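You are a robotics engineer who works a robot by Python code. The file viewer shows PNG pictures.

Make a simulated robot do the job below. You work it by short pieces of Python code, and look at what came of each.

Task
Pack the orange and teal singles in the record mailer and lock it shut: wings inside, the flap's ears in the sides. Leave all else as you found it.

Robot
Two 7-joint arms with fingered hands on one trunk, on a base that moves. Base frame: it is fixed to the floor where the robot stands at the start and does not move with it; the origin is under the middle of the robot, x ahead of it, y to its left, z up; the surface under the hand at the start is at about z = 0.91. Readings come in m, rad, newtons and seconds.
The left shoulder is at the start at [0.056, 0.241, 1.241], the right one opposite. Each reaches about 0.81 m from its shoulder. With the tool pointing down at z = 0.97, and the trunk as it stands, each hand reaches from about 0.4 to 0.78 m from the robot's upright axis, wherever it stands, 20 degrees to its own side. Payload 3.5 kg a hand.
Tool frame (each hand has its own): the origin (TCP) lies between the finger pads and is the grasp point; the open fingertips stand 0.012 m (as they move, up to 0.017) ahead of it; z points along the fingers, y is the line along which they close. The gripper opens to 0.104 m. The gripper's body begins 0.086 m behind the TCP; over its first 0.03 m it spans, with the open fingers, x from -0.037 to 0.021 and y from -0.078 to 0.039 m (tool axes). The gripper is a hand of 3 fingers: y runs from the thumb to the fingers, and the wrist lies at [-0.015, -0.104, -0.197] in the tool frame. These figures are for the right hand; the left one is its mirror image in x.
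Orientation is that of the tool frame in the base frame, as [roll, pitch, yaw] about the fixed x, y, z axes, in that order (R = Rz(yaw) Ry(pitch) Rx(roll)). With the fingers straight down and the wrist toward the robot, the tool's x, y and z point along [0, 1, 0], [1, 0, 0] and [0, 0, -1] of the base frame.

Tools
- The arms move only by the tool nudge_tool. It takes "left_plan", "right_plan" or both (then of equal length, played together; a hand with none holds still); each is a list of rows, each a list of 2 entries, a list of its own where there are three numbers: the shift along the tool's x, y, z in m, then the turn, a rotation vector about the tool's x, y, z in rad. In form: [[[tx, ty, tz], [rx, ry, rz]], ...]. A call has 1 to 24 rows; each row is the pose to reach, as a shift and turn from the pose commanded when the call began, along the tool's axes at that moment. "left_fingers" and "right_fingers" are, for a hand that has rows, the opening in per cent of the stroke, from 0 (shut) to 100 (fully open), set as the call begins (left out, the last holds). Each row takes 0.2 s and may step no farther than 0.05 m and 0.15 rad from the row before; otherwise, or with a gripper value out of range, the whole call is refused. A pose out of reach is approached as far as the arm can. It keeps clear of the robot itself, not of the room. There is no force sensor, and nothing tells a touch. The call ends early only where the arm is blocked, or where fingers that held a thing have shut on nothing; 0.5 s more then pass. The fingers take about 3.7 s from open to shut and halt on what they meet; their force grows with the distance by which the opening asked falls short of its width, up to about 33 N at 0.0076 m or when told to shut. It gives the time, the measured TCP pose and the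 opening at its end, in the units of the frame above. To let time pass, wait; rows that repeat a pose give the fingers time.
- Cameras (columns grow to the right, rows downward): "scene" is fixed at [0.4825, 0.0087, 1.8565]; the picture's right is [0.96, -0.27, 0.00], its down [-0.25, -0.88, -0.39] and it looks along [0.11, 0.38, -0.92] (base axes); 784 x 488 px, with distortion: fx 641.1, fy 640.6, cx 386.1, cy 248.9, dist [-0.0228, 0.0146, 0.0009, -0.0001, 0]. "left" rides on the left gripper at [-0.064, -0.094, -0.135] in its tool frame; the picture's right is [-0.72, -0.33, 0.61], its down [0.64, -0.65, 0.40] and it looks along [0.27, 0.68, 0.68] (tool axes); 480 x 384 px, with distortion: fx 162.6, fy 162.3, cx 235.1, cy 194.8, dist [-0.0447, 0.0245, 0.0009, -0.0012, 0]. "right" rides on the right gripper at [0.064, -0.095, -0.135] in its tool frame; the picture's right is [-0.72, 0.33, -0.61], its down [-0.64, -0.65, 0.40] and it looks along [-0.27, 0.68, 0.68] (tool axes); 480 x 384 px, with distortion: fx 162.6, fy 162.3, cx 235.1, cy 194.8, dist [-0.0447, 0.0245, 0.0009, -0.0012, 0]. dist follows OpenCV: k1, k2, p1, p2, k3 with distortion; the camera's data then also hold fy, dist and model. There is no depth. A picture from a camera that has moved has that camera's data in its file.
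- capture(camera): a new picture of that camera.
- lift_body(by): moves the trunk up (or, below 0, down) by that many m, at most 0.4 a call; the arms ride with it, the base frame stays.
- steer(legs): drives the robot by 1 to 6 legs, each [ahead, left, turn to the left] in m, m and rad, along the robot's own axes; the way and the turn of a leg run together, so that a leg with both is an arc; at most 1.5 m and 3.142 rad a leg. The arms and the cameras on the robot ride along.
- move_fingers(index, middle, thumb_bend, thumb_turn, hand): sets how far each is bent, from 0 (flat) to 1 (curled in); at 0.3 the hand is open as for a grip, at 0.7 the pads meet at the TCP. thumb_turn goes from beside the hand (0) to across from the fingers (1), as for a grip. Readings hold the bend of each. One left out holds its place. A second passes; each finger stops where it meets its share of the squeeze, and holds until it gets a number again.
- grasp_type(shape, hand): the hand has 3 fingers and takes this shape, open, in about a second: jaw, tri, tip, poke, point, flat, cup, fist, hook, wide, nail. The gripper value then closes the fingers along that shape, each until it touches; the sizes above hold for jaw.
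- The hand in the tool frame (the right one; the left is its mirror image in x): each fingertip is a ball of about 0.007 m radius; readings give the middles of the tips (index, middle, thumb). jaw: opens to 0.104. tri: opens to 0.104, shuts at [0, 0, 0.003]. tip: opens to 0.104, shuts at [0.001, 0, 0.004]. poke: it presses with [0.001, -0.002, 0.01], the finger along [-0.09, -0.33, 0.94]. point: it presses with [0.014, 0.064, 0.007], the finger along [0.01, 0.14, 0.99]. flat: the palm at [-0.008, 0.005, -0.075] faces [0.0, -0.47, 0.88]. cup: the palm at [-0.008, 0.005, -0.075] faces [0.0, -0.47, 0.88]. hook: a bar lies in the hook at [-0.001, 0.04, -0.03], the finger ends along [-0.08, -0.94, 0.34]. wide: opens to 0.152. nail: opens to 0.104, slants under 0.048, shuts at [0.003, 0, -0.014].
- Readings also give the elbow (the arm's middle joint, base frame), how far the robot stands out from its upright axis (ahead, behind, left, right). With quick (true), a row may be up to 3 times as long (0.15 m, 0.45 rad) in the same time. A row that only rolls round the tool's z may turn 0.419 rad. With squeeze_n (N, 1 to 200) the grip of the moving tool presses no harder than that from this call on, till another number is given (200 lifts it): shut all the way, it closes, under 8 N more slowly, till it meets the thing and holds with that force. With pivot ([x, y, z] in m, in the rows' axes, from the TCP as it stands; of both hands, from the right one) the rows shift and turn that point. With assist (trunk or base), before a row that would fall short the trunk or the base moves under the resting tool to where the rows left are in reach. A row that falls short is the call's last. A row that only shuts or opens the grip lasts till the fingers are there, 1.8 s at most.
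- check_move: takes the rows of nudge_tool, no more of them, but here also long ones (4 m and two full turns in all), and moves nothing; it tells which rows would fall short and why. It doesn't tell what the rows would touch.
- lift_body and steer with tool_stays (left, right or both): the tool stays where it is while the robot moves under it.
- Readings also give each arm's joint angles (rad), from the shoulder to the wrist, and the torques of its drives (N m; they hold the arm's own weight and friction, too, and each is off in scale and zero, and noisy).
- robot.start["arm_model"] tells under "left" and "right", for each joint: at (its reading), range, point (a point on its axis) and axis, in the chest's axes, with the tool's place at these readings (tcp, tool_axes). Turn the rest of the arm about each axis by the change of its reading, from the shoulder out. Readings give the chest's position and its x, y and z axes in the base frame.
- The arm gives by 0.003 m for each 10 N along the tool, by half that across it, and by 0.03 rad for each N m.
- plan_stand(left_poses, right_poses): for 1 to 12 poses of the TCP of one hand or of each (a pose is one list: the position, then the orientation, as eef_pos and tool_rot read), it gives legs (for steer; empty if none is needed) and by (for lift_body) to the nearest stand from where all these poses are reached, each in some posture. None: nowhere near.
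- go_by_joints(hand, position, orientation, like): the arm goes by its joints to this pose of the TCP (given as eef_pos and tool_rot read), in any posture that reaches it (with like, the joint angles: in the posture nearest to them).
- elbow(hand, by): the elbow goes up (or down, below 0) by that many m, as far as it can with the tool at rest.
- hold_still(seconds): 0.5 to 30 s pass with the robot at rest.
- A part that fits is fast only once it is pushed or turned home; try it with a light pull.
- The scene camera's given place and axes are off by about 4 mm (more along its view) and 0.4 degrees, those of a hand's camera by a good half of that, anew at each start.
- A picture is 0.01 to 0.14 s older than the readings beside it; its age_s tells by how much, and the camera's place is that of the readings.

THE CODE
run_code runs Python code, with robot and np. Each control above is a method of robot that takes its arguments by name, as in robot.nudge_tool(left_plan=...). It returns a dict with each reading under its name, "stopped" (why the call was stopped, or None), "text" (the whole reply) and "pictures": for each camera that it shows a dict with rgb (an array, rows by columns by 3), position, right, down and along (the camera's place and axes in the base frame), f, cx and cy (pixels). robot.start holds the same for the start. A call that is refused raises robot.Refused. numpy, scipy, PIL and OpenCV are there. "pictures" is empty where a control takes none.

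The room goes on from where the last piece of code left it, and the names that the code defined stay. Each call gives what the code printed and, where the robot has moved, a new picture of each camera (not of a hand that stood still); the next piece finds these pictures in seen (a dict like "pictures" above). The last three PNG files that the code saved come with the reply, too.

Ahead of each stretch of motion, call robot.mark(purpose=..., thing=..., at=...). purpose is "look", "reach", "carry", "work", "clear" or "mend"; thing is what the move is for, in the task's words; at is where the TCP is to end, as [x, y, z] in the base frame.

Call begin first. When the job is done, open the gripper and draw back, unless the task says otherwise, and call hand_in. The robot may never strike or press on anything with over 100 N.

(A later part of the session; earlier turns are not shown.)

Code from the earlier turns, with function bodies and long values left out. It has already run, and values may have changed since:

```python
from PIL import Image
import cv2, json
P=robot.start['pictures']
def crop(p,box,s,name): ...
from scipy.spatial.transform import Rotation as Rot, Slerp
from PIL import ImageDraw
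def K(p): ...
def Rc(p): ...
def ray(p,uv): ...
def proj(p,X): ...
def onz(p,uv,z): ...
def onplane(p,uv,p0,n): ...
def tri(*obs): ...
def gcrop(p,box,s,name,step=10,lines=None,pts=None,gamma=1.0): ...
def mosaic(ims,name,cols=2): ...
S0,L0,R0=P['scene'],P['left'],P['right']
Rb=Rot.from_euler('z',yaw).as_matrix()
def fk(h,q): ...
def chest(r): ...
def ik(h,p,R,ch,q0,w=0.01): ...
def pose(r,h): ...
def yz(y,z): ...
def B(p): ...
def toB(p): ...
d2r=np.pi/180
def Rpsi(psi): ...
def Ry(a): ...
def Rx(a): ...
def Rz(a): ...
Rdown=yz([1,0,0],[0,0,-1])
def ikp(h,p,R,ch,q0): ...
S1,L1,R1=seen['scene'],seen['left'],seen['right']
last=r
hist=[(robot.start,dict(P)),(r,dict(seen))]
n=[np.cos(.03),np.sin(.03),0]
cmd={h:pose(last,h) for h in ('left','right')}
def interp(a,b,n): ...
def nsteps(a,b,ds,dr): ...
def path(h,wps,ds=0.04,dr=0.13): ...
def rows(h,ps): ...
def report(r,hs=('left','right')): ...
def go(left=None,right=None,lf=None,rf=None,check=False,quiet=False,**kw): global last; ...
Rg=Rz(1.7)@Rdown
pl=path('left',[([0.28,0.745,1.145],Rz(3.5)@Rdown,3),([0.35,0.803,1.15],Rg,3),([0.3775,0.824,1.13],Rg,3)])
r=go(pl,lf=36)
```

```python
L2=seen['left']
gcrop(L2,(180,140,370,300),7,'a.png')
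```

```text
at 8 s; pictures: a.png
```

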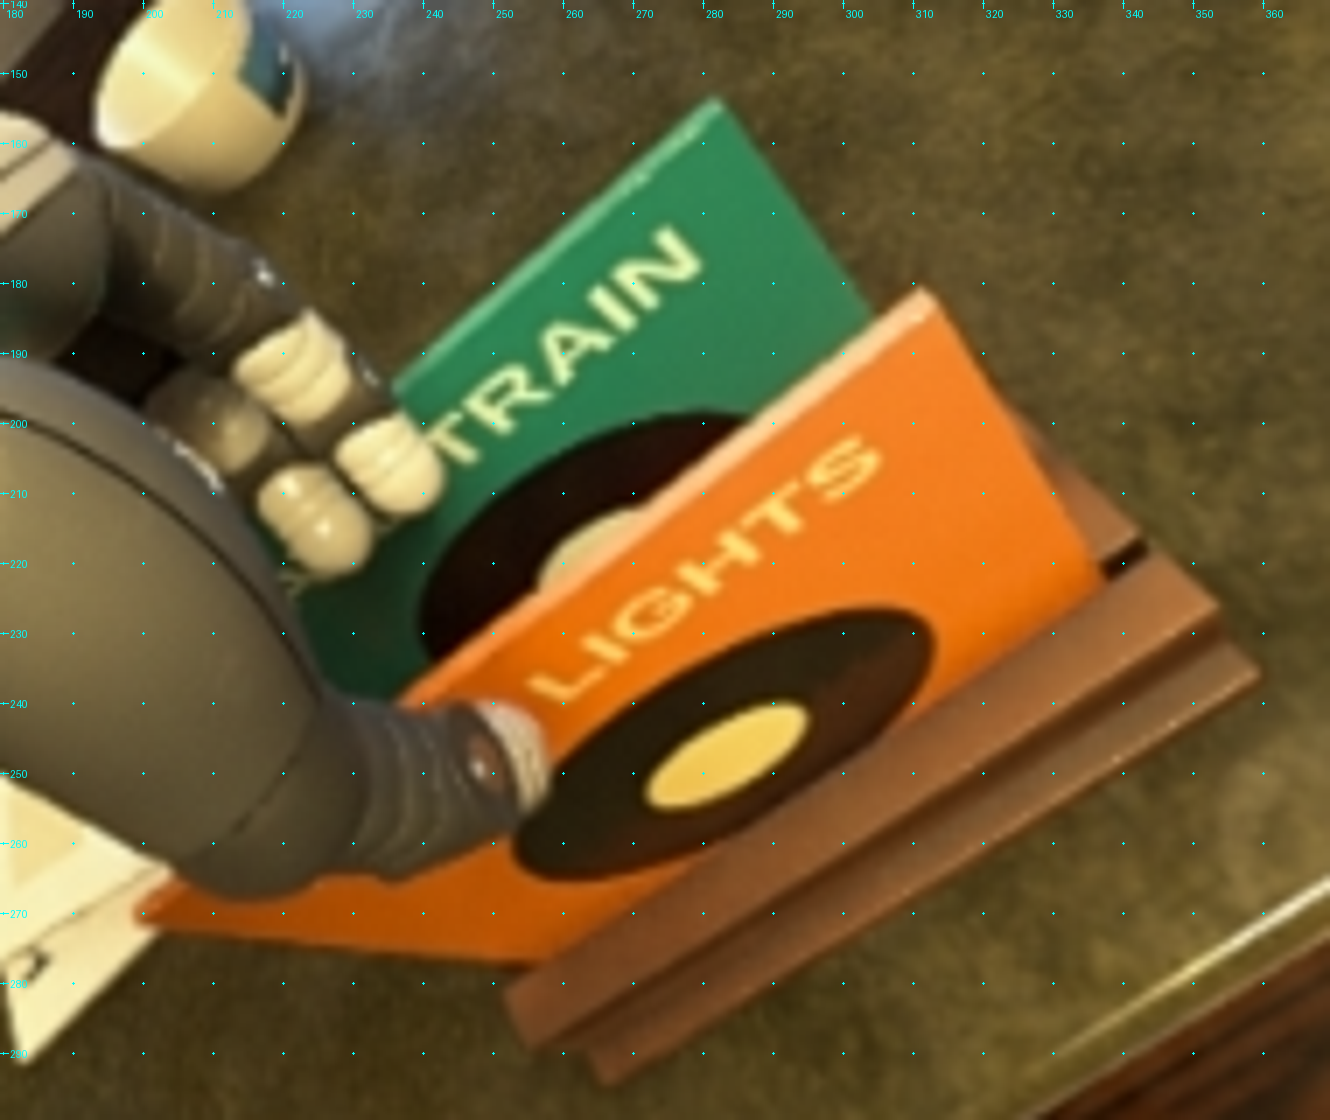

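```python
print('teal top',tri((S0,(227.3,25.5)),(L1,(190,147)),(L2,(282.2,153.8))))
print('teal top L only',tri((L1,(190,147)),(L2,(282.2,153.8))))
X,e=tri((S0,(188,35)),(L2,(312.2,181.6)));print('or top',X,e)
for z in (1.104,1.108):
    print(onz(L2,(312.2,181.6),z),onz(L2,(198.3,270),z),onz(L2,(282.2,153.8),z),onz(L2,(236,195.3),z), onz(L2,(311,180),z)-onz(L2,(313.3,183),z))
print('or bot',tri((L1,(244.5,197.5)),(L0,(175,288.5)),(L2,(337,221))))
print('or botL',tri((L0,(134,323.3)),(L2,(256,277.3))))
print('label',tri((L0,(134.3,308.7)),(L2,(283.6,247.4))))
```

```text
teal top (array([0.4409, 0.7387, 1.1082]), [1.94, 1.2, 0.93])
teal top L only (array([0.4394, 0.7395, 1.1104]), [0.5, 0.75])
or top [0.3818 0.7358 1.1069] [1.07, 1.7]
[0.3853 0.7363 1.104 ] [0.3801 0.9219 1.104 ] [0.4468 0.7382 1.104 ] [0.4434 0.8237 1.104 ] [ 0.0047 -0.0005  0.    ]
[0.3828 0.7367 1.108 ] [0.3777 0.9178 1.108 ] [0.4428 0.7386 1.108 ] [0.4395 0.822  1.108 ] [ 0.0046 -0.0005  0.    ]
or bot (array([0.3833, 0.737 , 0.9577]), [0.59, 0.25, 1.13])
or botL (array([0.3747, 0.9187, 0.9599]), [0.49, 0.63])
label (array([0.3771, 0.8264, 1.0087]), [0.5, 0.72])
at 8 s; pictures: none, as the robot has not moved
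```

```python
robot.mark(purpose='reach',thing='orange single',at=[0.3795,0.826,1.093])
r=go(path('left',[([0.3795,0.826,1.093],Rg,3)]),lf=22,quiet=True)
r=go([cmd['left']],lf=0,squeeze_n=25)
```

```text
t 10.3 stopped None
  left p [0.3788 0.8254 1.0914] box [-0.1857  0.5545  0.1814] err [-0.0007 -0.0006 -0.0016] [0.004 0.002 0.004] w 0.0 bend [0.7, 0.7, 0.7, 1.0]
     q [-0.41, 1.588, 0.654, 1.566, 1.609, -1.072, -0.047] tq [6.02, 10.2, 7.19, -0.13, 0.04, 0.61, 0.06] elb [0.0022, 0.789, 1.2512] 
     tips [[-0.0038, 0.006, 0.0042], [0.0106, 0.0061, 0.0035], [0.0007, -0.0084, 0.0042]]
at 10 s; pictures: scene, left
```

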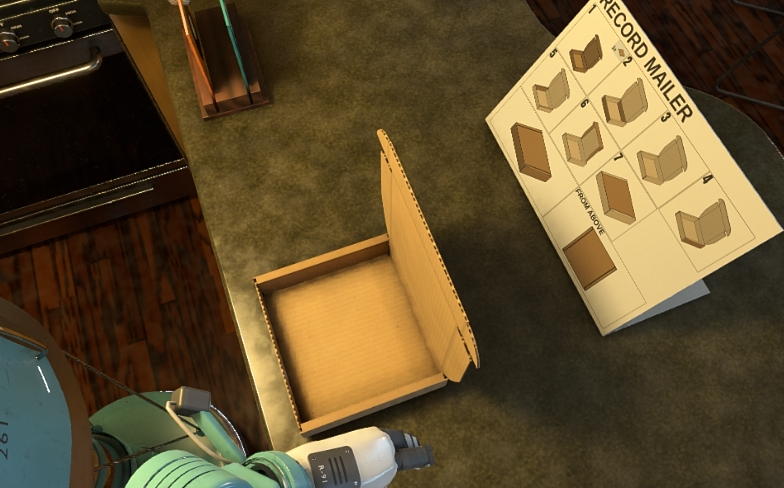

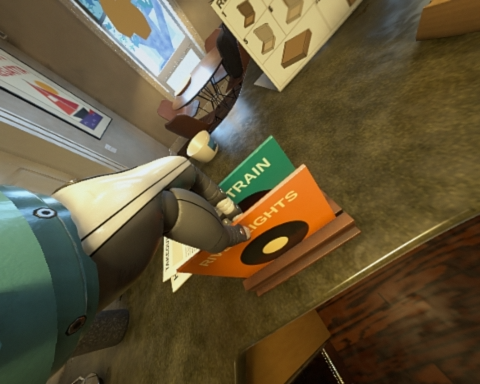

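```python
L3=seen['left']; r3=last
robot.mark(purpose='carry',thing='orange single',at=B([-0.165,0,0.065]).tolist())
r=go(path('left',[([0.3795,0.826,1.105],Rg,1),([0.3795,0.826,1.16],Rg,3)]))
```

```text
t 11.5 stopped None
  left p [0.3778 0.827  1.1593] box [-0.1865  0.5562  0.2493] err [-0.0017  0.001  -0.0007] [0.004 0.002 0.004] w 0.0 bend [0.7, 0.7, 0.7, 1.0]
     q [-0.318, 1.669, 0.707, 1.504, 1.674, -1.218, -0.052] tq [7.05, 11.17, 7.17, -0.53, 0.1, 0.48, 0.02] elb [0.0081, 0.7853, 1.2746] 
     tips [[-0.0061, 0.0054, 0.0046], [0.0115, 0.0057, 0.0033], [-0.0002, -0.007, 0.0023]]
at 12 s; pictures: scene, left
```

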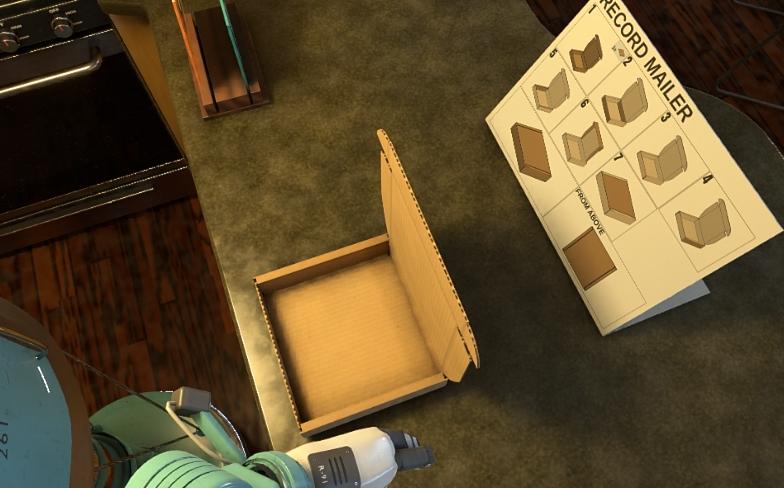

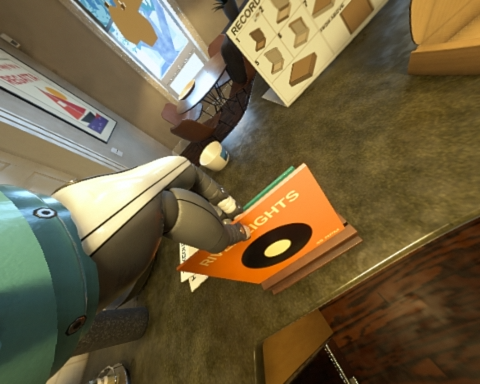

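```python
def Rs(t): return Rb@Ry(-(90-t))@Rdown   # single t degrees from horizontal
pl=path('left',[([0.385,0.63,1.17],Rz(2.5)@Rdown,5),([0.41,0.52,1.165],Rs(76),3),(B([-0.185,0.10,0.225]),Rs(52),4),(B([-0.175,0.015,0.19]),Rs(39),3),(B([-0.168,0,0.165]),Rs(34),2)])
c=go(pl,check=True)
```

```text
left hand would fall short: row 12, 13, 14, 15, 16, 17 (row 12: joint 1, 2, 4 at its end (1 is at the shoulder); short by 0.01 m and 0.035 rad; another posture of the arm reaches the last pose; with assist the robot looks for a place from which the rows are in reach)
left fingertips at the last pose, as now bent (base frame): [[0.444, 0.267, 1.077], [0.443, 0.285, 1.078], [0.436, 0.273, 1.068]]
at 12 s; pictures: scene
```

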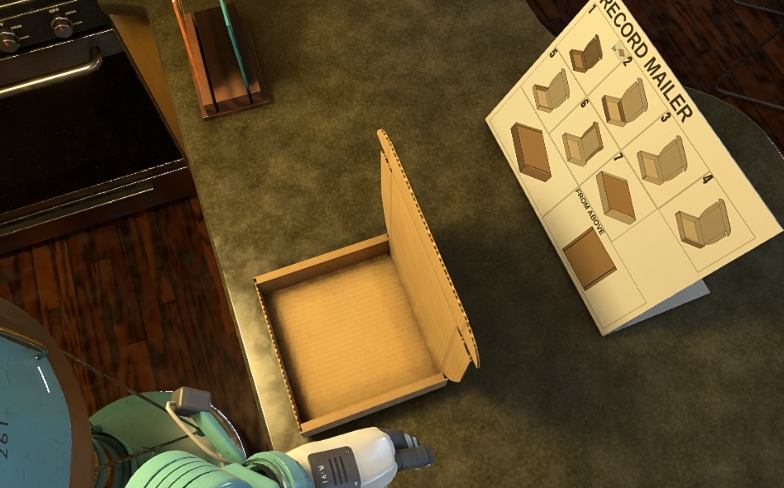

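```python
tail=[(B([-0.178,0.06,0.175]),Rs(35),3),(B([-0.168,0,0.165]),Rs(34),2)]
cands={
'a':[([0.39,0.63,1.155],Rz(2.5)@Rdown,5),([0.41,0.58,1.12],Rs(58),4),([0.41,0.46,1.09],Rs(37),3)]+tail,
'b':[([0.39,0.63,1.155],Rz(2.5)@Rdown,5),([0.45,0.60,1.10],Rs(58),4),([0.42,0.54,1.08],Rs(37),3),([0.41,0.46,1.08],Rs(36),2)]+tail,
}
for k,w in cands.items():
    print(k); c=go(path('left',w),check=True)
```

```text
a
left hand would fall short: row 10, 11, 12, 13, 14, 15, 16, 17 (row 10: joint 4 at its end (1 is at the shoulder); short by 0.032 m and 0.087 rad; another posture of the arm reaches the last pose; with assist the robot looks for a place from which the rows are in reach)
left fingertips at the last pose, as now bent (base frame): [[0.444, 0.267, 1.077], [0.443, 0.285, 1.078], [0.436, 0.273, 1.068]]
b
left hand would fall short: row 15, 16, 17, 18, 19 (row 15: joint 1, 2, 4 at its end (1 is at the shoulder); short by 0.037 m and 0.0 rad; another posture of the arm reaches the last pose; with assist the robot looks for a place from which the rows are in reach)
left fingertips at the last pose, as now bent (base frame): [[0.444, 0.267, 1.077], [0.443, 0.285, 1.078], [0.436, 0.273, 1.068]]
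at 12 s; pictures: scene
```

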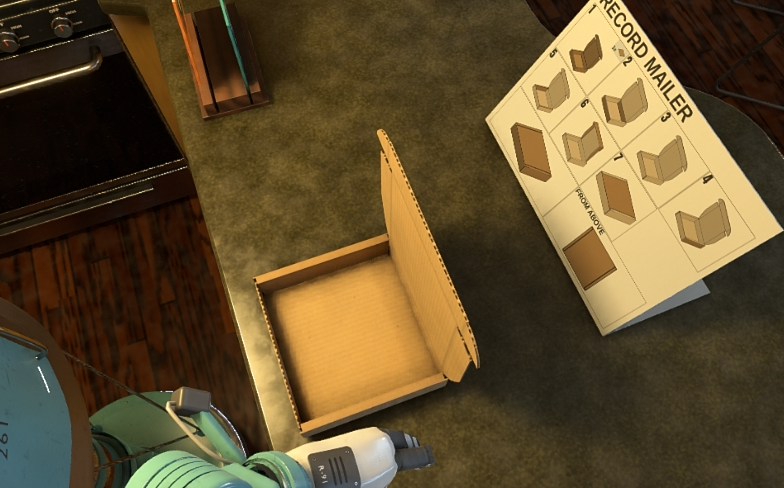

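```python
r=robot.elbow(hand='left',by=-0.13); last=r; report(r,['left'])
cands['c']=[([0.39,0.63,1.16],Rz(2.5)@Rdown,5),([0.44,0.55,1.15],Rs(76),3),([0.44,0.45,1.13],Rs(58),3),(B([-0.168,0.07,0.195]),Rs(44),3),(B([-0.168,0,0.165]),Rs(34),3)]
for k in 'bc':
    print(k); c=go(path('left',cands[k]),check=True)
```

```text
t 12.9 stopped None
  left p [0.3785 0.8271 1.1592] box [-0.1858  0.5562  0.2492] err [-0.001   0.0011 -0.0008] [0.004 0.002 0.004] w 0.0 bend [0.7, 0.7, 0.7, 1.0]
     q [-0.791, 1.641, 1.239, 1.503, 1.62, -1.274, -0.049] tq [7.08, 7.09, 7.28, -0.21, 0.0, 0.52, 0.05] elb [0.0157, 0.7898, 1.2618] 
     tips [[-0.0056, 0.0051, 0.0034], [0.0109, 0.0055, 0.0037], [-0.0002, -0.007, 0.0023]]
b
left hand would fall short: row 14, 15, 16, 17, 18, 19 (row 14: joint 1, 4 at its end (1 is at the shoulder); short by 0.041 m and 0.0 rad; another posture of the arm reaches the last pose; with assist the robot looks for a place from which the rows are in reach)
left fingertips at the last pose, as now bent (base frame): [[0.444, 0.268, 1.077], [0.444, 0.284, 1.078], [0.436, 0.273, 1.068]]
c
left hand would fall short: row 13, 14, 15, 16, 17 (row 13: joint 1, 2 at its end (1 is at the shoulder); short by 0.013 m and 0.035 rad; another posture of the arm reaches the last pose; with assist the robot looks for a place from which the rows are in reach)
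left fingertips at the last pose, as now bent (base frame): [[0.444, 0.268, 1.077], [0.444, 0.284, 1.078], [0.436, 0.273, 1.068]]
at 13 s; pictures: scene
```

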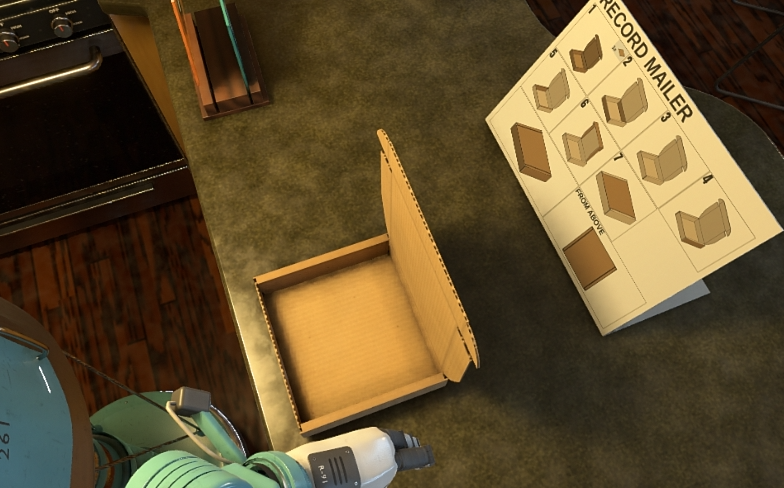

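```python
ch=chest(last)
def fkw(h,q,ch):
    p,R,pts=fk(h,q); return ch[0]+ch[1]@p, ch[1]@R, pts@ch[1].T+ch[0]
SC=np.array([[-.092,0,-.015],[.092,0,-.015],[.092,0,.169],[-.092,0,.169]])
def simj(h,qa,qb,n=10):
    for t in np.linspace(0,1,n+1):
        p,R,pts=fkw(h,qa+(qb-qa)*t,ch); C=p+SC@R.T
        print(round(t,1),p.round(3),'z',R[:,2].round(2),'min',C.min(0).round(3),'max',C.max(0).round(3),'elb',pts[3].round(2))
qa=np.array(last['left_joint angles'])
for tp,tR in [(B([-0.175,0,0.175]),Rs(35)),(np.array([0.42,0.48,1.17]),Rs(75))]:
    qb,e1,e2,pts=ikp('left',tp,tR,ch,np.array([0.49,0.13,-1.15,2.21,-1.01,-1.44,0.95])); print(qb,e1,e2)
    simj('left',qa,qb)
```

```text
[ 0.5849  0.1222 -1.1427  2.1483 -0.9316 -1.4485  0.977 ] 4.167607742519525e-05 0.0002883948132959549
0.0 [0.378 0.825 1.16 ] z [-0.  0. -1.] min [0.375 0.733 0.99 ] max [0.381 0.918 1.175] elb [0.02 0.79 1.26]
0.1 [0.322 0.884 1.085] z [-0.14  0.08 -0.99] min [0.278 0.794 0.908] max [0.346 0.987 1.11 ] elb [-0.02  0.79  1.23]
0.2 [0.274 0.909 1.007] z [-0.26  0.12 -0.96] min [0.198 0.823 0.826] max [0.31  1.013 1.041] elb [-0.04  0.78  1.19]
0.3 [0.246 0.9   0.932] z [-0.35  0.15 -0.93] min [0.151 0.818 0.749] max [0.288 1.005 0.972] elb [-0.05  0.77  1.14]
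0.4 [0.246 0.862 0.867] z [-0.38  0.19 -0.91] min [0.145 0.78  0.682] max [0.288 0.972 0.912] elb [-0.05  0.75  1.09]
0.5 [0.274 0.798 0.821] z [-0.34  0.25 -0.91] min [0.182 0.716 0.634] max [0.312 0.918 0.869] elb [-0.03  0.72  1.05]
0.6 [0.323 0.713 0.804] z [-0.22  0.31 -0.92] min [0.255 0.628 0.613] max [0.357 0.845 0.852] elb [-0.01  0.68  1.01]
0.7 [0.382 0.61  0.822] z [-0.02  0.35 -0.94] min [0.353 0.523 0.633] max [0.409 0.751 0.867] elb [0.03 0.64 0.98]
0.8 [0.432 0.496 0.88 ] z [ 0.26  0.33 -0.91] min [0.405 0.405 0.702] max [0.5   0.637 0.918] elb [0.07 0.6  0.97]
0.9 [0.454 0.379 0.972] z [ 0.56  0.23 -0.79] min [0.428 0.286 0.824] max [0.567 0.508 0.997] elb [0.11 0.55 0.97]
1.0 [0.432 0.273 1.085] z [ 0.82  0.06 -0.57] min [0.412 0.181 0.988] max [0.577 0.376 1.094] elb [0.15 0.51 0.98]
[ 0.8487 -0.4014  0.0849  2.3366 -0.4407 -2.0071 -0.3881] 0.012645871827412909 0.07842030820345006
0.0 [0.378 0.825 1.16 ] z [-0.  0. -1.] min [0.375 0.733 0.99 ] max [0.381 0.918 1.175] elb [0.02 0.79 1.26]
0.1 [0.315 0.883 1.121] z [-0.05  0.09 -0.99] min [0.293 0.791 0.944] max [0.329 0.989 1.145] elb [-0.03  0.79  1.22]
0.2 [0.265 0.908 1.069] z [-0.11  0.13 -0.99] min [0.226 0.818 0.889] max [0.287 1.018 1.098] elb [-0.06  0.77  1.17]
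0.3 [0.24  0.904 1.012] z [-0.16  0.13 -0.98] min [0.189 0.814 0.831] max [0.266 1.013 1.042] elb [-0.06  0.75  1.11]
0.4 [0.243 0.874 0.962] z [-0.18  0.12 -0.98] min [0.187 0.784 0.781] max [0.27  0.981 0.992] elb [-0.05  0.72  1.05]
0.5 [0.271 0.824 0.929] z [-0.18  0.11 -0.98] min [0.218 0.735 0.75 ] max [0.296 0.932 0.958] elb [-0.01  0.67  1.  ]
0.6 [0.316 0.762 0.923] z [-0.14  0.11 -0.98] min [0.273 0.671 0.744] max [0.338 0.87  0.951] elb [0.03 0.62 0.97]
0.7 [0.367 0.691 0.948] z [-0.06  0.12 -0.99] min [0.339 0.6   0.769] max [0.384 0.8   0.974] elb [0.09 0.57 0.96]
0.8 [0.409 0.618 1.001] z [ 0.05  0.11 -0.99] min [0.395 0.526 0.824] max [0.431 0.727 1.026] elb [0.14 0.51 0.97]
0.9 [0.433 0.546 1.076] z [ 0.18  0.09 -0.98] min [0.418 0.454 0.904] max [0.475 0.653 1.097] elb [0.19 0.45 1.01]
1.0 [0.43  0.48  1.162] z [ 0.32  0.05 -0.94] min [0.415 0.388 1.   ] max [0.494 0.58  1.178] elb [0.21 0.39 1.05]
at 13 s; pictures: none, as the robot has not moved
```

```python
def jac(h,q):
    p,R,_=fk(h,q); J=np.zeros((6,7))
    for i in range(7):
        d=q.copy(); d[i]+=1e-5; p2,R2,_=fk(h,d)
        J[:3,i]=(p2-p)/1e-5; J[3:,i]=Rot.from_matrix(R2@R.T).as_rotvec()/1e-5
    return J
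def newton(h,q,p,R,ch,it=8):
    pl=ch[1].T@(p-ch[0]); Rl=ch[1].T@R; q=q.copy()
    for _ in range(it):
        a,b,_p=fk(h,q); e=np.r_[pl-a,Rot.from_matrix(Rl@b.T).as_rotvec()]
        if np.linalg.norm(e)<1e-5: break
        J=jac(h,q); q+=J.T@np.linalg.solve(J@J.T+1e-5*np.eye(6),e)
    return q
def swivel(h,q,ch,n=60,sign=-1,pr=10):
    p,R,pts=fkw(h,q,ch); v0=None
    for k in range(n):
        v=np.linalg.svd(jac(h,q))[2][-1]
        if v0 is None:
            if (fkw(h,q+1e-3*v,ch)[2][3][2]-fkw(h,q,ch)[2][3][2])*sign<0: v=-v
        elif v@v0<0: v=-v
        v0=v; q=newton(h,q+0.05*v,p,R,ch,2)
        if k%pr==pr-1: print('   ',q.round(2),fkw(h,q,ch)[2][3].round(3))
print('here'); swivel('left',qa,ch,50)
for tp,tR in [([0.38,0.70,1.16],Rg),([0.33,0.72,1.16],Rg),([0.29,0.73,1.16],Rg),([0.38,0.62,1.16],Rg),([0.34,0.62,1.16],Rg),([0.33,0.62,1.16],Rz(-30)@Rg)]:
    q=qa.copy()
    for p,R in path('left',[(tp,tR,6)]): q=newton('left',q,p,R,ch)
    print(tp,q.round(2)); swivel('left',q,ch,40,pr=8)
```

```text
here
    [-1.13  1.64  1.6   1.5   1.59 -1.3  -0.05] [0.017 0.786 1.256]
    [-1.47  1.64  1.97  1.5   1.57 -1.32 -0.05] [0.02  0.787 1.25 ]
    [-1.8   1.66  2.34  1.5   1.53 -1.36 -0.05] [0.023 0.786 1.242]
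    [-2.11  1.71  2.72  1.5   1.47 -1.43 -0.05] [0.031 0.785 1.227]
    [-2.29  1.86  3.07  1.5   1.3  -1.59 -0.08] [0.054 0.778 1.193]
[0.38, 0.7, 1.16] [-0.78  1.67  1.24  1.92  1.5  -1.29  0.41]
    [-1.05  1.66  1.53  1.92  1.48 -1.32  0.41] [0.023 0.786 1.26 ]
    [-1.33  1.66  1.82  1.92  1.47 -1.34  0.41] [0.026 0.786 1.254]
    [-1.6   1.67  2.12  1.92  1.45 -1.37  0.41] [0.029 0.786 1.247]
    [-1.86  1.7   2.41  1.92  1.42 -1.41  0.4 ] [0.034 0.785 1.236]
    [-2.11  1.76  2.71  1.92  1.38 -1.49  0.39] [0.043 0.783 1.219]
[0.33, 0.72, 1.16] [-0.73  1.49  1.3   2.02  1.51 -1.4   0.33]
    [-0.44  1.48  1.02  2.02  1.5  -1.43  0.33] [-0.017  0.787  1.229]
    [-0.15  1.46  0.76  2.02  1.47 -1.47  0.33] [-0.012  0.787  1.219]
    [ 0.15  1.4   0.51  2.02  1.43 -1.54  0.32] [-0.001  0.785  1.202]
    [ 0.42  1.26  0.36  2.02  1.34 -1.71  0.29] [0.025 0.778 1.168]
    [ 0.61  1.05  0.35  2.02  1.19 -1.93  0.21] [0.067 0.757 1.128]
[0.29, 0.73, 1.16] [-0.7   1.36  1.35  2.09  1.53 -1.49  0.28]
    [-0.4   1.34  1.11  2.09  1.49 -1.57  0.27] [-0.038  0.782  1.194]
    [-0.09  1.29  0.87  2.09  1.44 -1.67  0.26] [-0.022  0.78   1.173]
    [ 0.2   1.19  0.69  2.09  1.37 -1.81  0.24] [0.004 0.773 1.146]
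    [ 0.46  1.03  0.58  2.09  1.24 -2.01  0.18] [0.046 0.757 1.115]
    [ 0.66  0.85  0.56  2.09  1.07 -2.22  0.07] [0.095 0.731 1.093]
[0.38, 0.62, 1.16] [-0.79  1.78  1.24  2.11  1.45 -1.3   0.72]
    [-1.05  1.77  1.53  2.11  1.42 -1.35  0.71] [0.053 0.78  1.274]
    [-1.31  1.78  1.83  2.11  1.39 -1.41  0.7 ] [0.059 0.78  1.26 ]
    [-1.57  1.8   2.12  2.11  1.36 -1.47  0.69] [0.066 0.779 1.244]
    [-1.82  1.85  2.42  2.11  1.32 -1.56  0.67] [0.076 0.776 1.224]
    [-2.03  1.96  2.7   2.11  1.25 -1.69  0.63] [0.093 0.768 1.194]
[0.34, 0.62, 1.16] [-0.74  1.66  1.27  2.24  1.46 -1.38  0.73]
    [-1.02  1.66  1.56  2.24  1.45 -1.4   0.72] [0.021 0.786 1.263]
    [-1.3   1.66  1.85  2.24  1.44 -1.43  0.72] [0.024 0.786 1.256]
    [-1.57  1.67  2.14  2.24  1.43 -1.46  0.72] [0.028 0.786 1.249]
    [-1.84  1.7   2.43  2.24  1.41 -1.5   0.71] [0.034 0.785 1.238]
    [-2.09  1.77  2.72  2.24  1.38 -1.58  0.7 ] [0.044 0.783 1.22 ]
[0.33, 0.62, 1.16] [-0.76  1.6   1.27  2.1   1.79 -1.27  0.02]
    [-1.04  1.6   1.56  2.1   1.79 -1.28  0.03] [0.007 0.787 1.255]
    [-1.32  1.6   1.84  2.1   1.78 -1.29  0.03] [0.008 0.787 1.252]
    [-1.59  1.61  2.13  2.1   1.78 -1.3   0.03] [0.009 0.787 1.25 ]
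    [-1.87  1.62  2.42  2.1   1.77 -1.32  0.03] [0.011 0.787 1.246]
    [-2.14  1.64  2.71  2.1   1.75 -1.35  0.04] [0.015 0.787 1.238]
at 13 s; pictures: none, as the robot has not moved
```

```python
r=go(path('left',[([0.345,0.77,1.16],Rg,2),([0.315,0.69,1.135],Rg,3)]))
r=robot.elbow(hand='left',by=-0.12); last=r; report(r,['left'])
cands={}
cands['b']=[([0.40,0.61,1.125],Rs(80),3),([0.45,0.57,1.10],Rs(58),3),([0.425,0.52,1.08],Rs(37),3),([0.415,0.44,1.08],Rs(36),2)]+tail
cands['c']=[([0.40,0.60,1.135],Rs(82),4),([0.44,0.52,1.125],Rs(63),3),([0.435,0.43,1.11],Rs(48),3),(B([-0.168,0.05,0.18]),Rs(38),3),(B([-0.168,0,0.165]),Rs(34),2)]
for k in 'bc':
    print(k); c=go(path('left',cands[k]),check=True)
```

```text
t 14.4 stopped None
  left p [0.3114 0.6901 1.136 ] box [-0.2632  0.4247  0.226 ] err [-0.0036  0.0001  0.001 ] [ 0.003 -0.001 -0.001] w 0.0 bend [0.7, 0.7, 0.7, 1.0]
     q [-0.698, 1.421, 1.227, 2.197, 1.452, -1.389, 0.443] tq [4.55, 7.01, 5.78, -0.45, -0.16, 0.47, 0.05] elb [-0.0327, 0.7864, 1.2191] 
     tips [[-0.0056, 0.0051, 0.0034], [0.0097, 0.0068, 0.0035], [-0.0002, -0.007, 0.0023]]
t 16.7 stopped None
  left p [0.3118 0.6896 1.1362] box [-0.2628  0.4242  0.2262] err [-0.0032 -0.0004  0.0012] [ 0.    -0.001 -0.003] w 0.0 bend [0.7, 0.7, 0.7, 1.0]
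     q [0.469, 0.988, 0.431, 2.194, 1.182, -1.95, 0.3] tq [6.38, 8.64, 3.98, 0.48, -0.15, 0.65, 0.06] elb [0.0544, 0.7505, 1.1032] 
     tips [[-0.0056, 0.0051, 0.0034], [0.0097, 0.0068, 0.0035], [-0.0002, -0.007, 0.0023]]
b
every row is in reach
left fingertips at the last pose, as now bent (base frame): [[0.444, 0.268, 1.077], [0.444, 0.283, 1.079], [0.436, 0.273, 1.068]]
c
every row is in reach
left fingertips at the last pose, as now bent (base frame): [[0.444, 0.268, 1.077], [0.444, 0.283, 1.079], [0.436, 0.273, 1.068]]
at 17 s; pictures: scene, left
```

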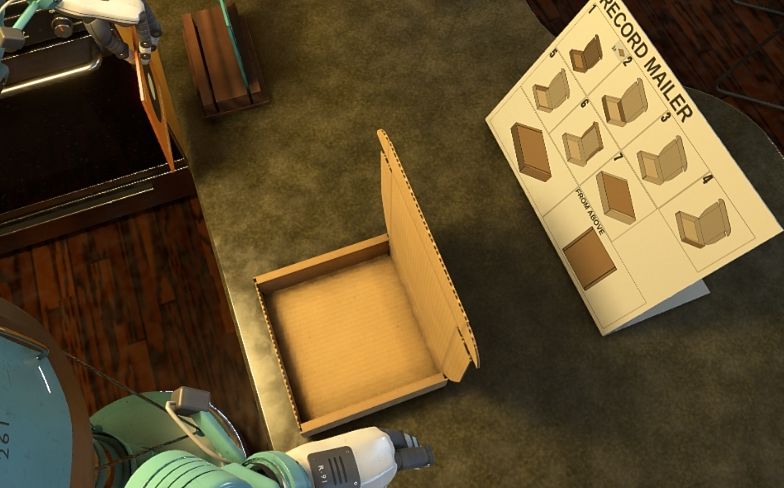

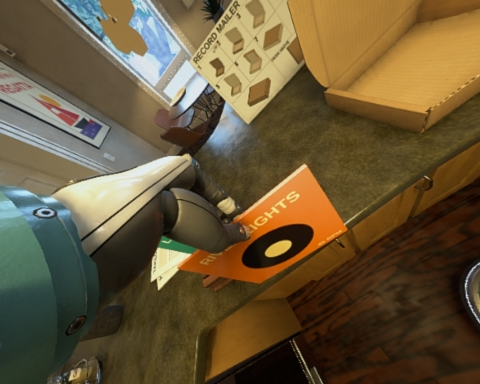

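```python
w=[([0.34,0.63,1.15],Rs(88),2),([0.40,0.575,1.15],Rs(80),2),([0.44,0.51,1.145],Rs(63),3),([0.435,0.43,1.13],Rs(48),3),(B([-0.172,0.05,0.195]),Rs(38),3),(B([-0.172,0,0.17]),Rs(34),2)]
pl=path('left',w)
c=go(pl,check=True)
if 'every row' in c['text']: r=go(pl)
```

```text
every row is in reach
left fingertips at the last pose, as now bent (base frame): [[0.44, 0.268, 1.082], [0.44, 0.283, 1.084], [0.432, 0.272, 1.073]]
t 20.3 stopped None
  left p [0.435  0.2724 1.0814] box [-0.1717 -0.0012  0.1714] err [ 0.0004 -0.0012  0.0014] [-0.004 -0.001 -0.006] w 0.0 bend [0.7, 0.7, 0.7, 1.0]
     q [0.787, 0.199, -1.321, 2.124, -0.848, -1.602, 1.154] tq [8.79, -2.46, 4.87, 4.03, -0.95, 0.49, 0.04] elb [0.191, 0.5331, 1.0097] 
     tips [[-0.0056, 0.0051, 0.0034], [0.0108, 0.0066, 0.0041], [-0.0002, -0.007, 0.0023]]
at 20 s; pictures: scene, left
```

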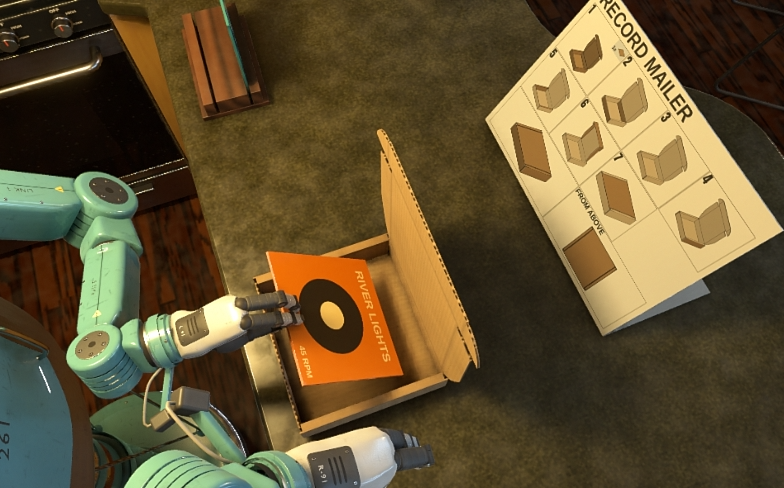

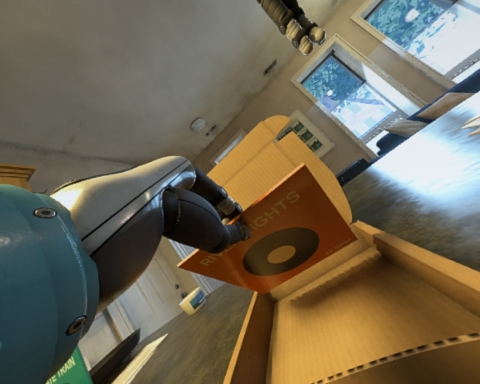

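```python
S4,L4=seen['scene'],seen['left']; R4=robot.capture(camera='right')['pictures']['right']; r4=last
p,R=pose(last,'left'); C=p+SC@R.T
def boxlines():
    L=[]
    L.append(B([[0,.1195,.055],[-.2145,.1195,.055],[-.2145,-.1195,.055],[0,-.1195,.055],[0,.1195,.055]]))
    for s in (1,-1):
        L.append(B([[-.003,.107*s,.003],[-.003,.107*s,.055],[-.21,.107*s,.055]]))
        L.append(B([[-.2145,.1195*s,.055],[-.2145,.1195*s,0],[0,.1195*s,0]]))
    return L
Ls=[np.r_[C,C[:1]]]+boxlines()
gcrop(S4,(160,220,470,450),4.5,'a.png',lines=Ls)
gcrop(L4,(160,100,480,384),4.2,'b.png',lines=Ls)
gcrop(R4,(0,0,260,330),4,'c.png',lines=Ls)
```

```text
at 20 s; pictures: a.png, b.png, c.png
```

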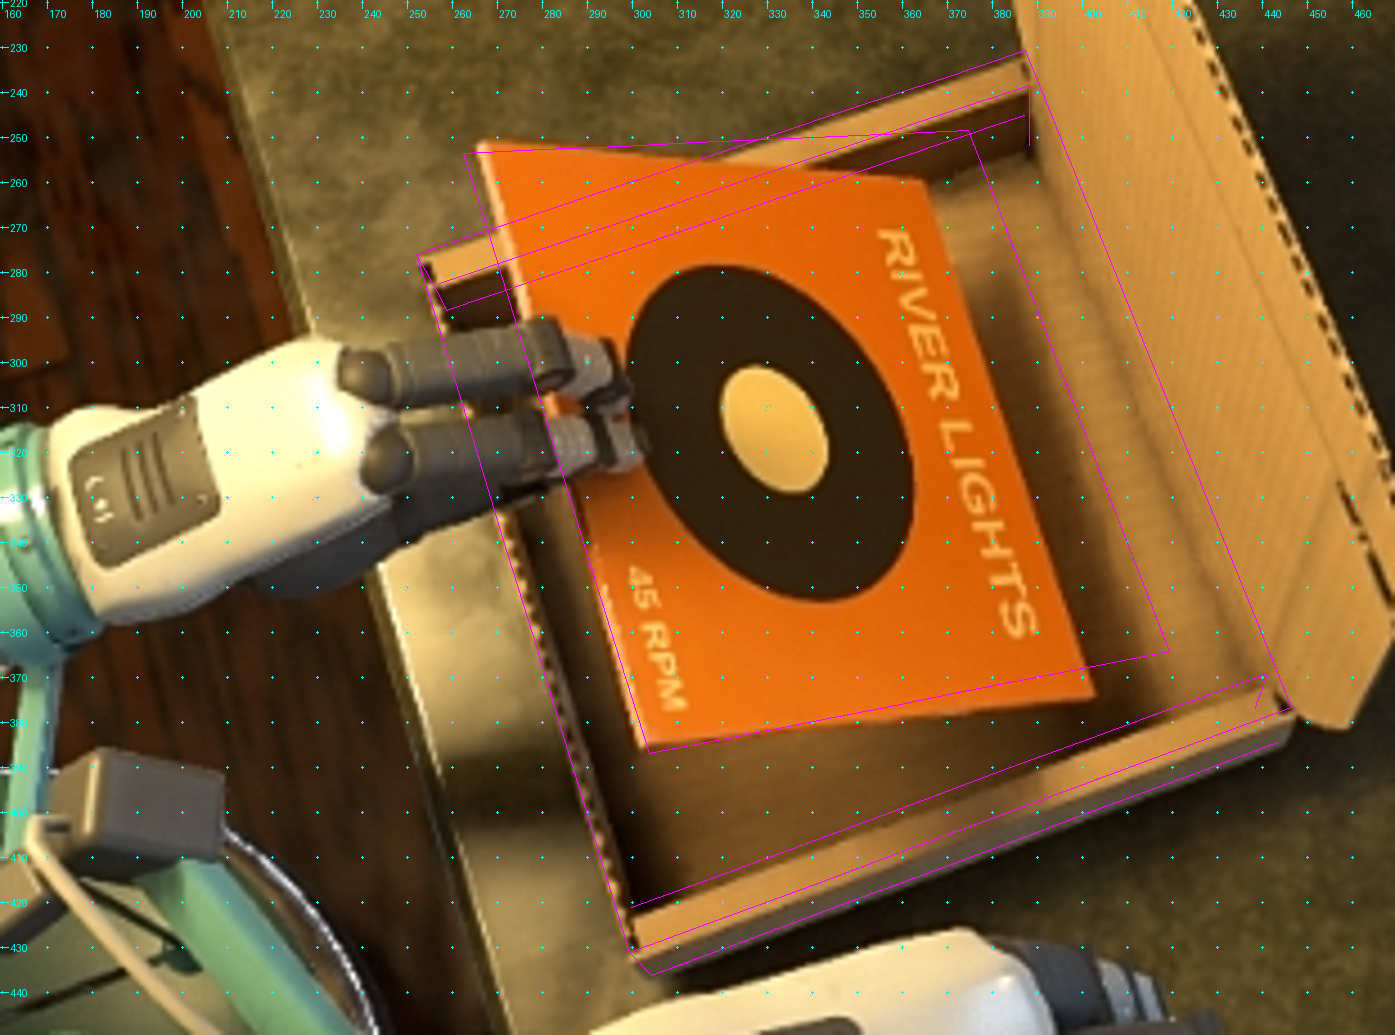

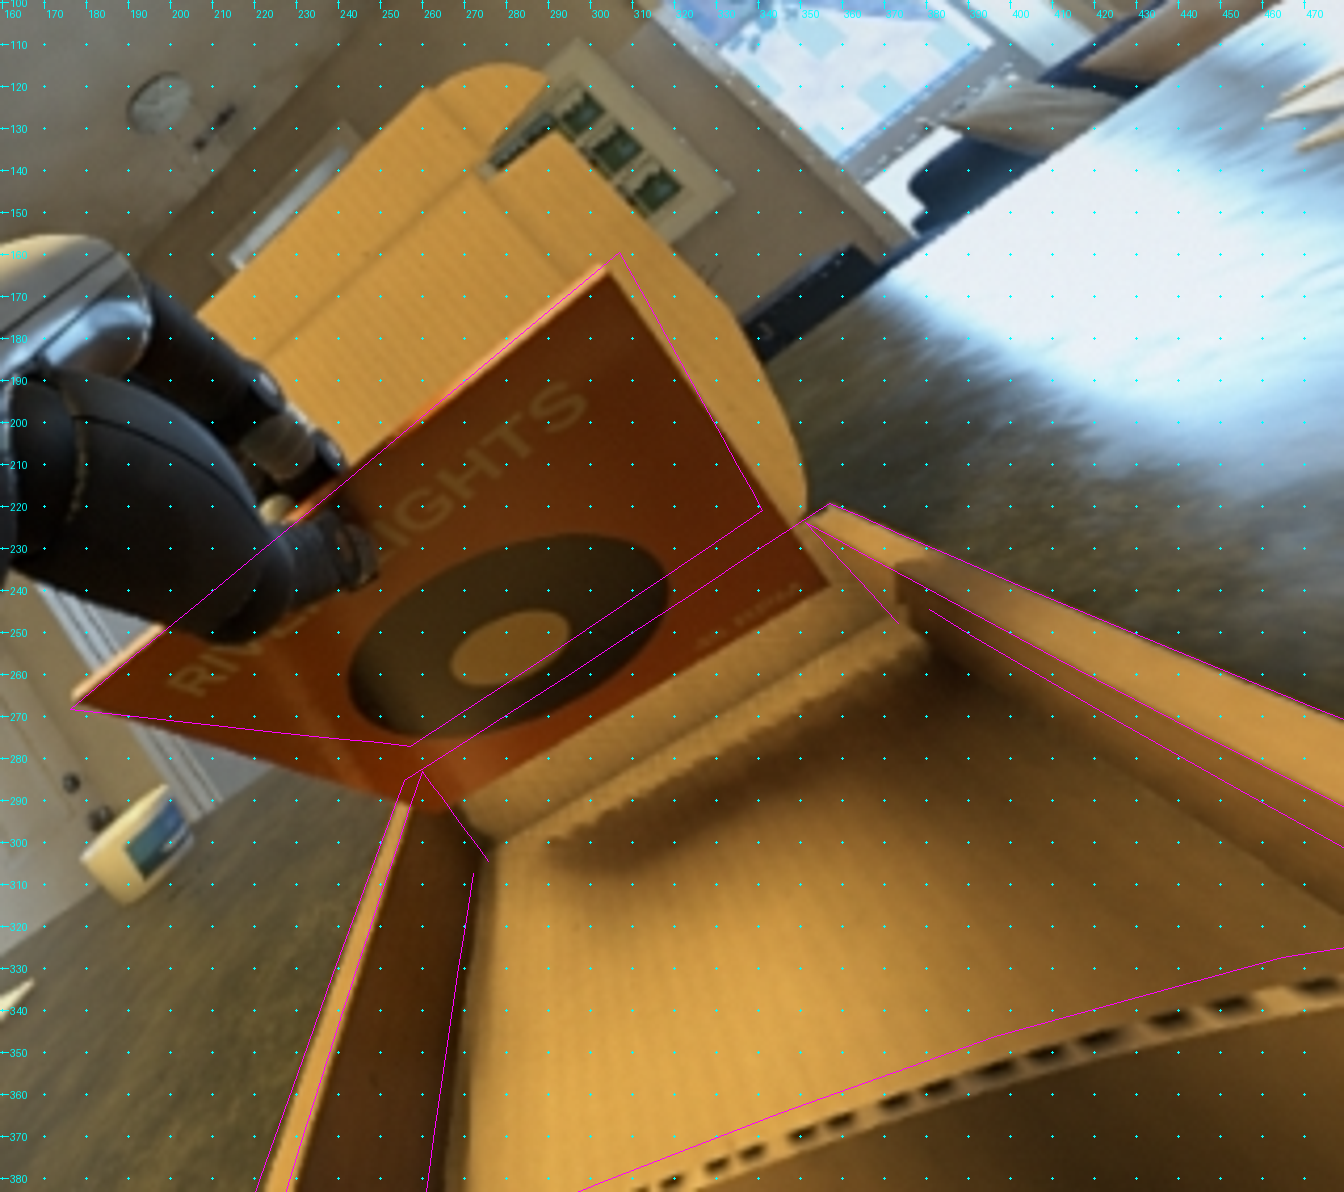

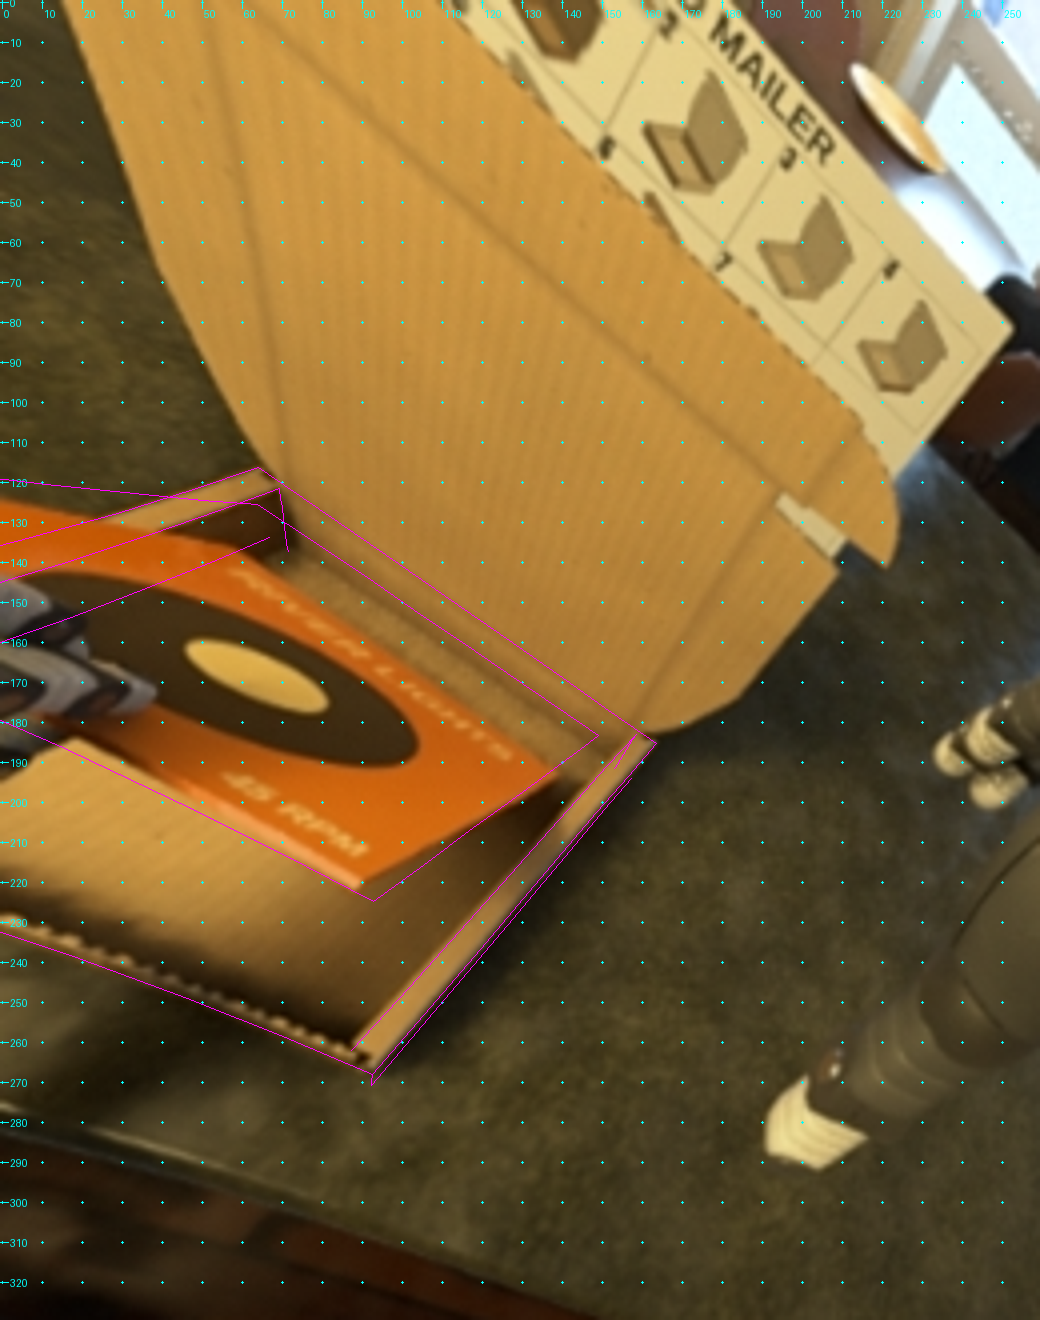

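```python
p,R=pose(last,'left')
for n,o in {'nearL':[(S4,(266,251)),(L4,(177,266))],'nearR':[(S4,(302,385.3)),(L4,(303.5,163)),(R4,(89,221))],'farR':[(S4,(402.5,374)),(L4,(357,238.3)),(R4,(138,192.5))],'farL':[(S4,(364.5,259.7)),(L4,(263,293))]}.items():
    X,e=tri(*o); print(n,toB(X),R.T@(X-p),e)
def ortho(pic,O,U,V,ur,vr,res=0.00025,step=0.01,gamma=1.0,name=None,lines=None):
    us=np.arange(ur[0],ur[1],res); vs=np.arange(vr[0],vr[1],res)
    G=np.array(O)+us[None,:,None]*np.array(U)+vs[:,None,None]*np.array(V)
    q=np.nan_to_num(proj(pic,G.reshape(-1,3)),nan=-10).reshape(len(vs),len(us),2).astype(np.float32)
    a=cv2.remap(np.ascontiguousarray(pic['rgb']),q[...,0],q[...,1],cv2.INTER_CUBIC)
    a=(255*(np.clip(a,0,255)/255.)**gamma).astype(np.uint8)
    im=Image.fromarray(a); d=ImageDraw.Draw(im)
    for u in np.arange(np.ceil(ur[0]/step-1e-6),ur[1]/step)*step:
        x=(u-ur[0])/res; d.text((x-6,0),'%d'%round(u*1000),fill=(0,255,255))
        for v in np.arange(np.ceil(vr[0]/step-1e-6),vr[1]/step)*step:
            y=(v-vr[0])/res; d.ellipse([x-1,y-1,x+1,y+1],fill=(0,255,255))
    for v in np.arange(np.ceil(vr[0]/step-1e-6),vr[1]/step)*step: d.text((0,(v-vr[0])/res-5),'%d'%round(v*1000),fill=(0,255,255))
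    for L in (lines or []): d.line([((a-ur[0])/res,(b-vr[0])/res) for a,b in L],fill=(255,0,255))
    if name: im.save(name)
    return im
rr,pp=hist[-2]; print(rr['clock'],pp.keys())
p5,R5=pose(rr,'left'); p1,R1_=pose(hist[1][0],'left')
mosaic([ortho(pp['scene'],p5,R5[:,1],R5[:,2],(-.1,.09),(-.14,.03),0.0003,gamma=.6),ortho(S1,p1,R1_[:,1],R1_[:,2],(-.1,.09),(-.14,.03),0.0003,gamma=.6),
 ortho(L4,p,R[:,1],R[:,2],(-.1,.09),(-.14,.03),0.0003,gamma=.6),ortho(R4,p,R[:,1],R[:,2],(-.1,.09),(-.14,.03),0.0003,gamma=.6)],'a.png')
```

```text
nearL [-0.1786  0.0923  0.1812] [ 0.0935  0.0043 -0.0119] [0.38, 0.44]
nearR [-0.1846 -0.0888  0.1803] [-0.0877  0.0001 -0.015 ] [1.85, 0.63, 1.98]
farR [-0.0551 -0.0913  0.0519] [-0.089  -0.0338  0.1641] [2.13, 1.13, 1.97]
farL [-0.049   0.0887  0.0533] [ 0.0911 -0.0294  0.1671] [1.05, 0.87]
14.4 dict_keys([])
Traceback (most recent call last):
  File "code24", line 22, in <module>
    mosaic([ortho(pp['scene'],p5,R5[:,1],R5[:,2],(-.1,.09),(-.14,.03),0.0003,gamma=.6),ortho(S1,p1,R1_[:,1],R1_[:,2],(-.1,.09),(-.14,.03),0.0003,gamma=.6),
                  ~~^^^^^^^^^
KeyError: 'scene'
at 20 s; pictures: none, as the robot has not moved
```

```python
mosaic([ortho(L1,p1,R1_[:,1],R1_[:,2],(-.1,.09),(-.14,.03),0.0003,gamma=.6),ortho(S1,p1,R1_[:,1],R1_[:,2],(-.1,.09),(-.14,.03),0.0003,gamma=.6),
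 ortho(L4,p,R[:,1],R[:,2],(-.1,.09),(-.14,.03),0.0003,gamma=.6),ortho(R4,p,R[:,1],R[:,2],(-.1,.09),(-.14,.03),0.0003,gamma=.6)],'a.png')
```

```text
at 20 s; pictures: a.png
```

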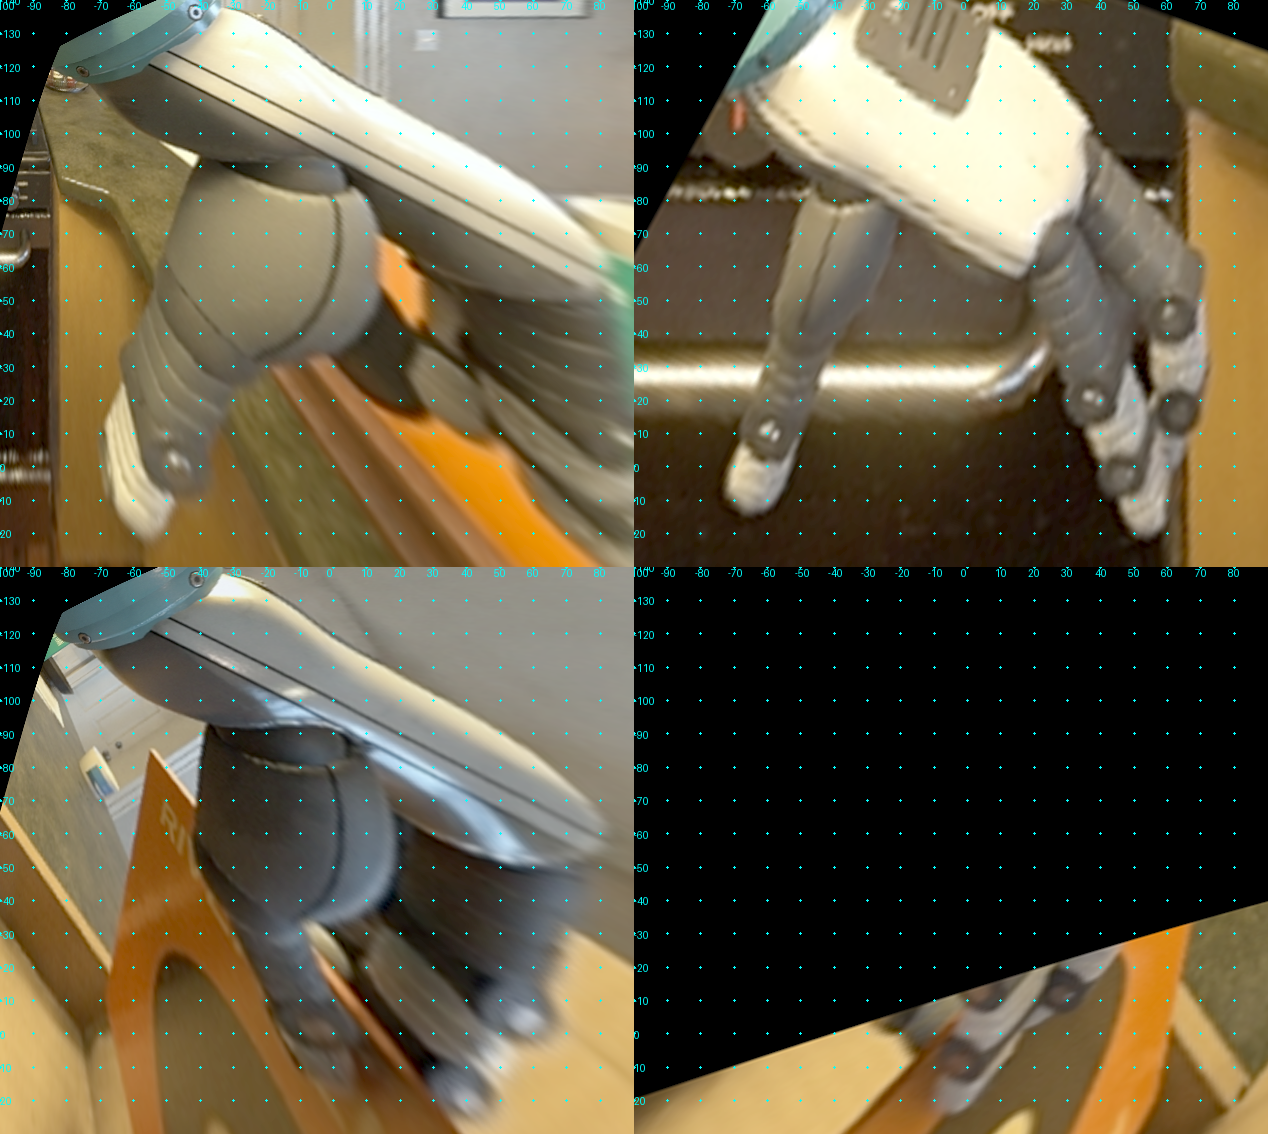

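```python
def lay(al,th,xe=-0.011,ze=0.0045,y=0.0,Lc=0.165):
    c=np.array([xe-Lc*np.cos(al*d2r),y,ze+Lc*np.sin(al*d2r)])
    return B(c)-Rs(th)[:,2]*0.0035,Rs(th)
w1=[(*lay(45,34,xe=-0.02,ze=0.02),2),(*lay(44,34),2),(*lay(38,37),1),(*lay(32,42),1),(*lay(26,46),2)]
w2=[(B([-0.169,0,0.072]),Rs(54),2),(B([-0.176,0,0.067]),Rs(60),2),(B([-0.190,0,0.069]),Rs(62),3),(B([-0.205,0,0.10]),Rs(60),2)]
c=go(path('left',w1+w2),check=True)
if 'every row' in c['text']: r=go(path('left',w1))
```

```text
every row is in reach
left fingertips at the last pose, as now bent (base frame): [[0.408, 0.266, 1.009], [0.408, 0.282, 1.01], [0.396, 0.27, 1.005]]
t 22.2 stopped None
  left p [0.4436 0.2715 0.9904] box [-0.1632 -0.0027  0.0804] err [-0.0012 -0.0028  0.0011] [-0.    -0.011 -0.005] w 0.0 bend [0.7, 0.71, 0.69, 1.0]
     q [0.696, 0.218, -1.302, 1.986, -0.735, -1.52, 1.25] tq [6.7, -3.0, 3.29, 3.66, -0.21, -0.08, 0.04] elb [0.1678, 0.5356, 0.9953] 
     tips [[-0.0044, 0.0039, 0.0037], [0.0111, 0.0058, 0.0038], [0.001, -0.01, 0.0026]]
at 22 s; pictures: scene, left
```

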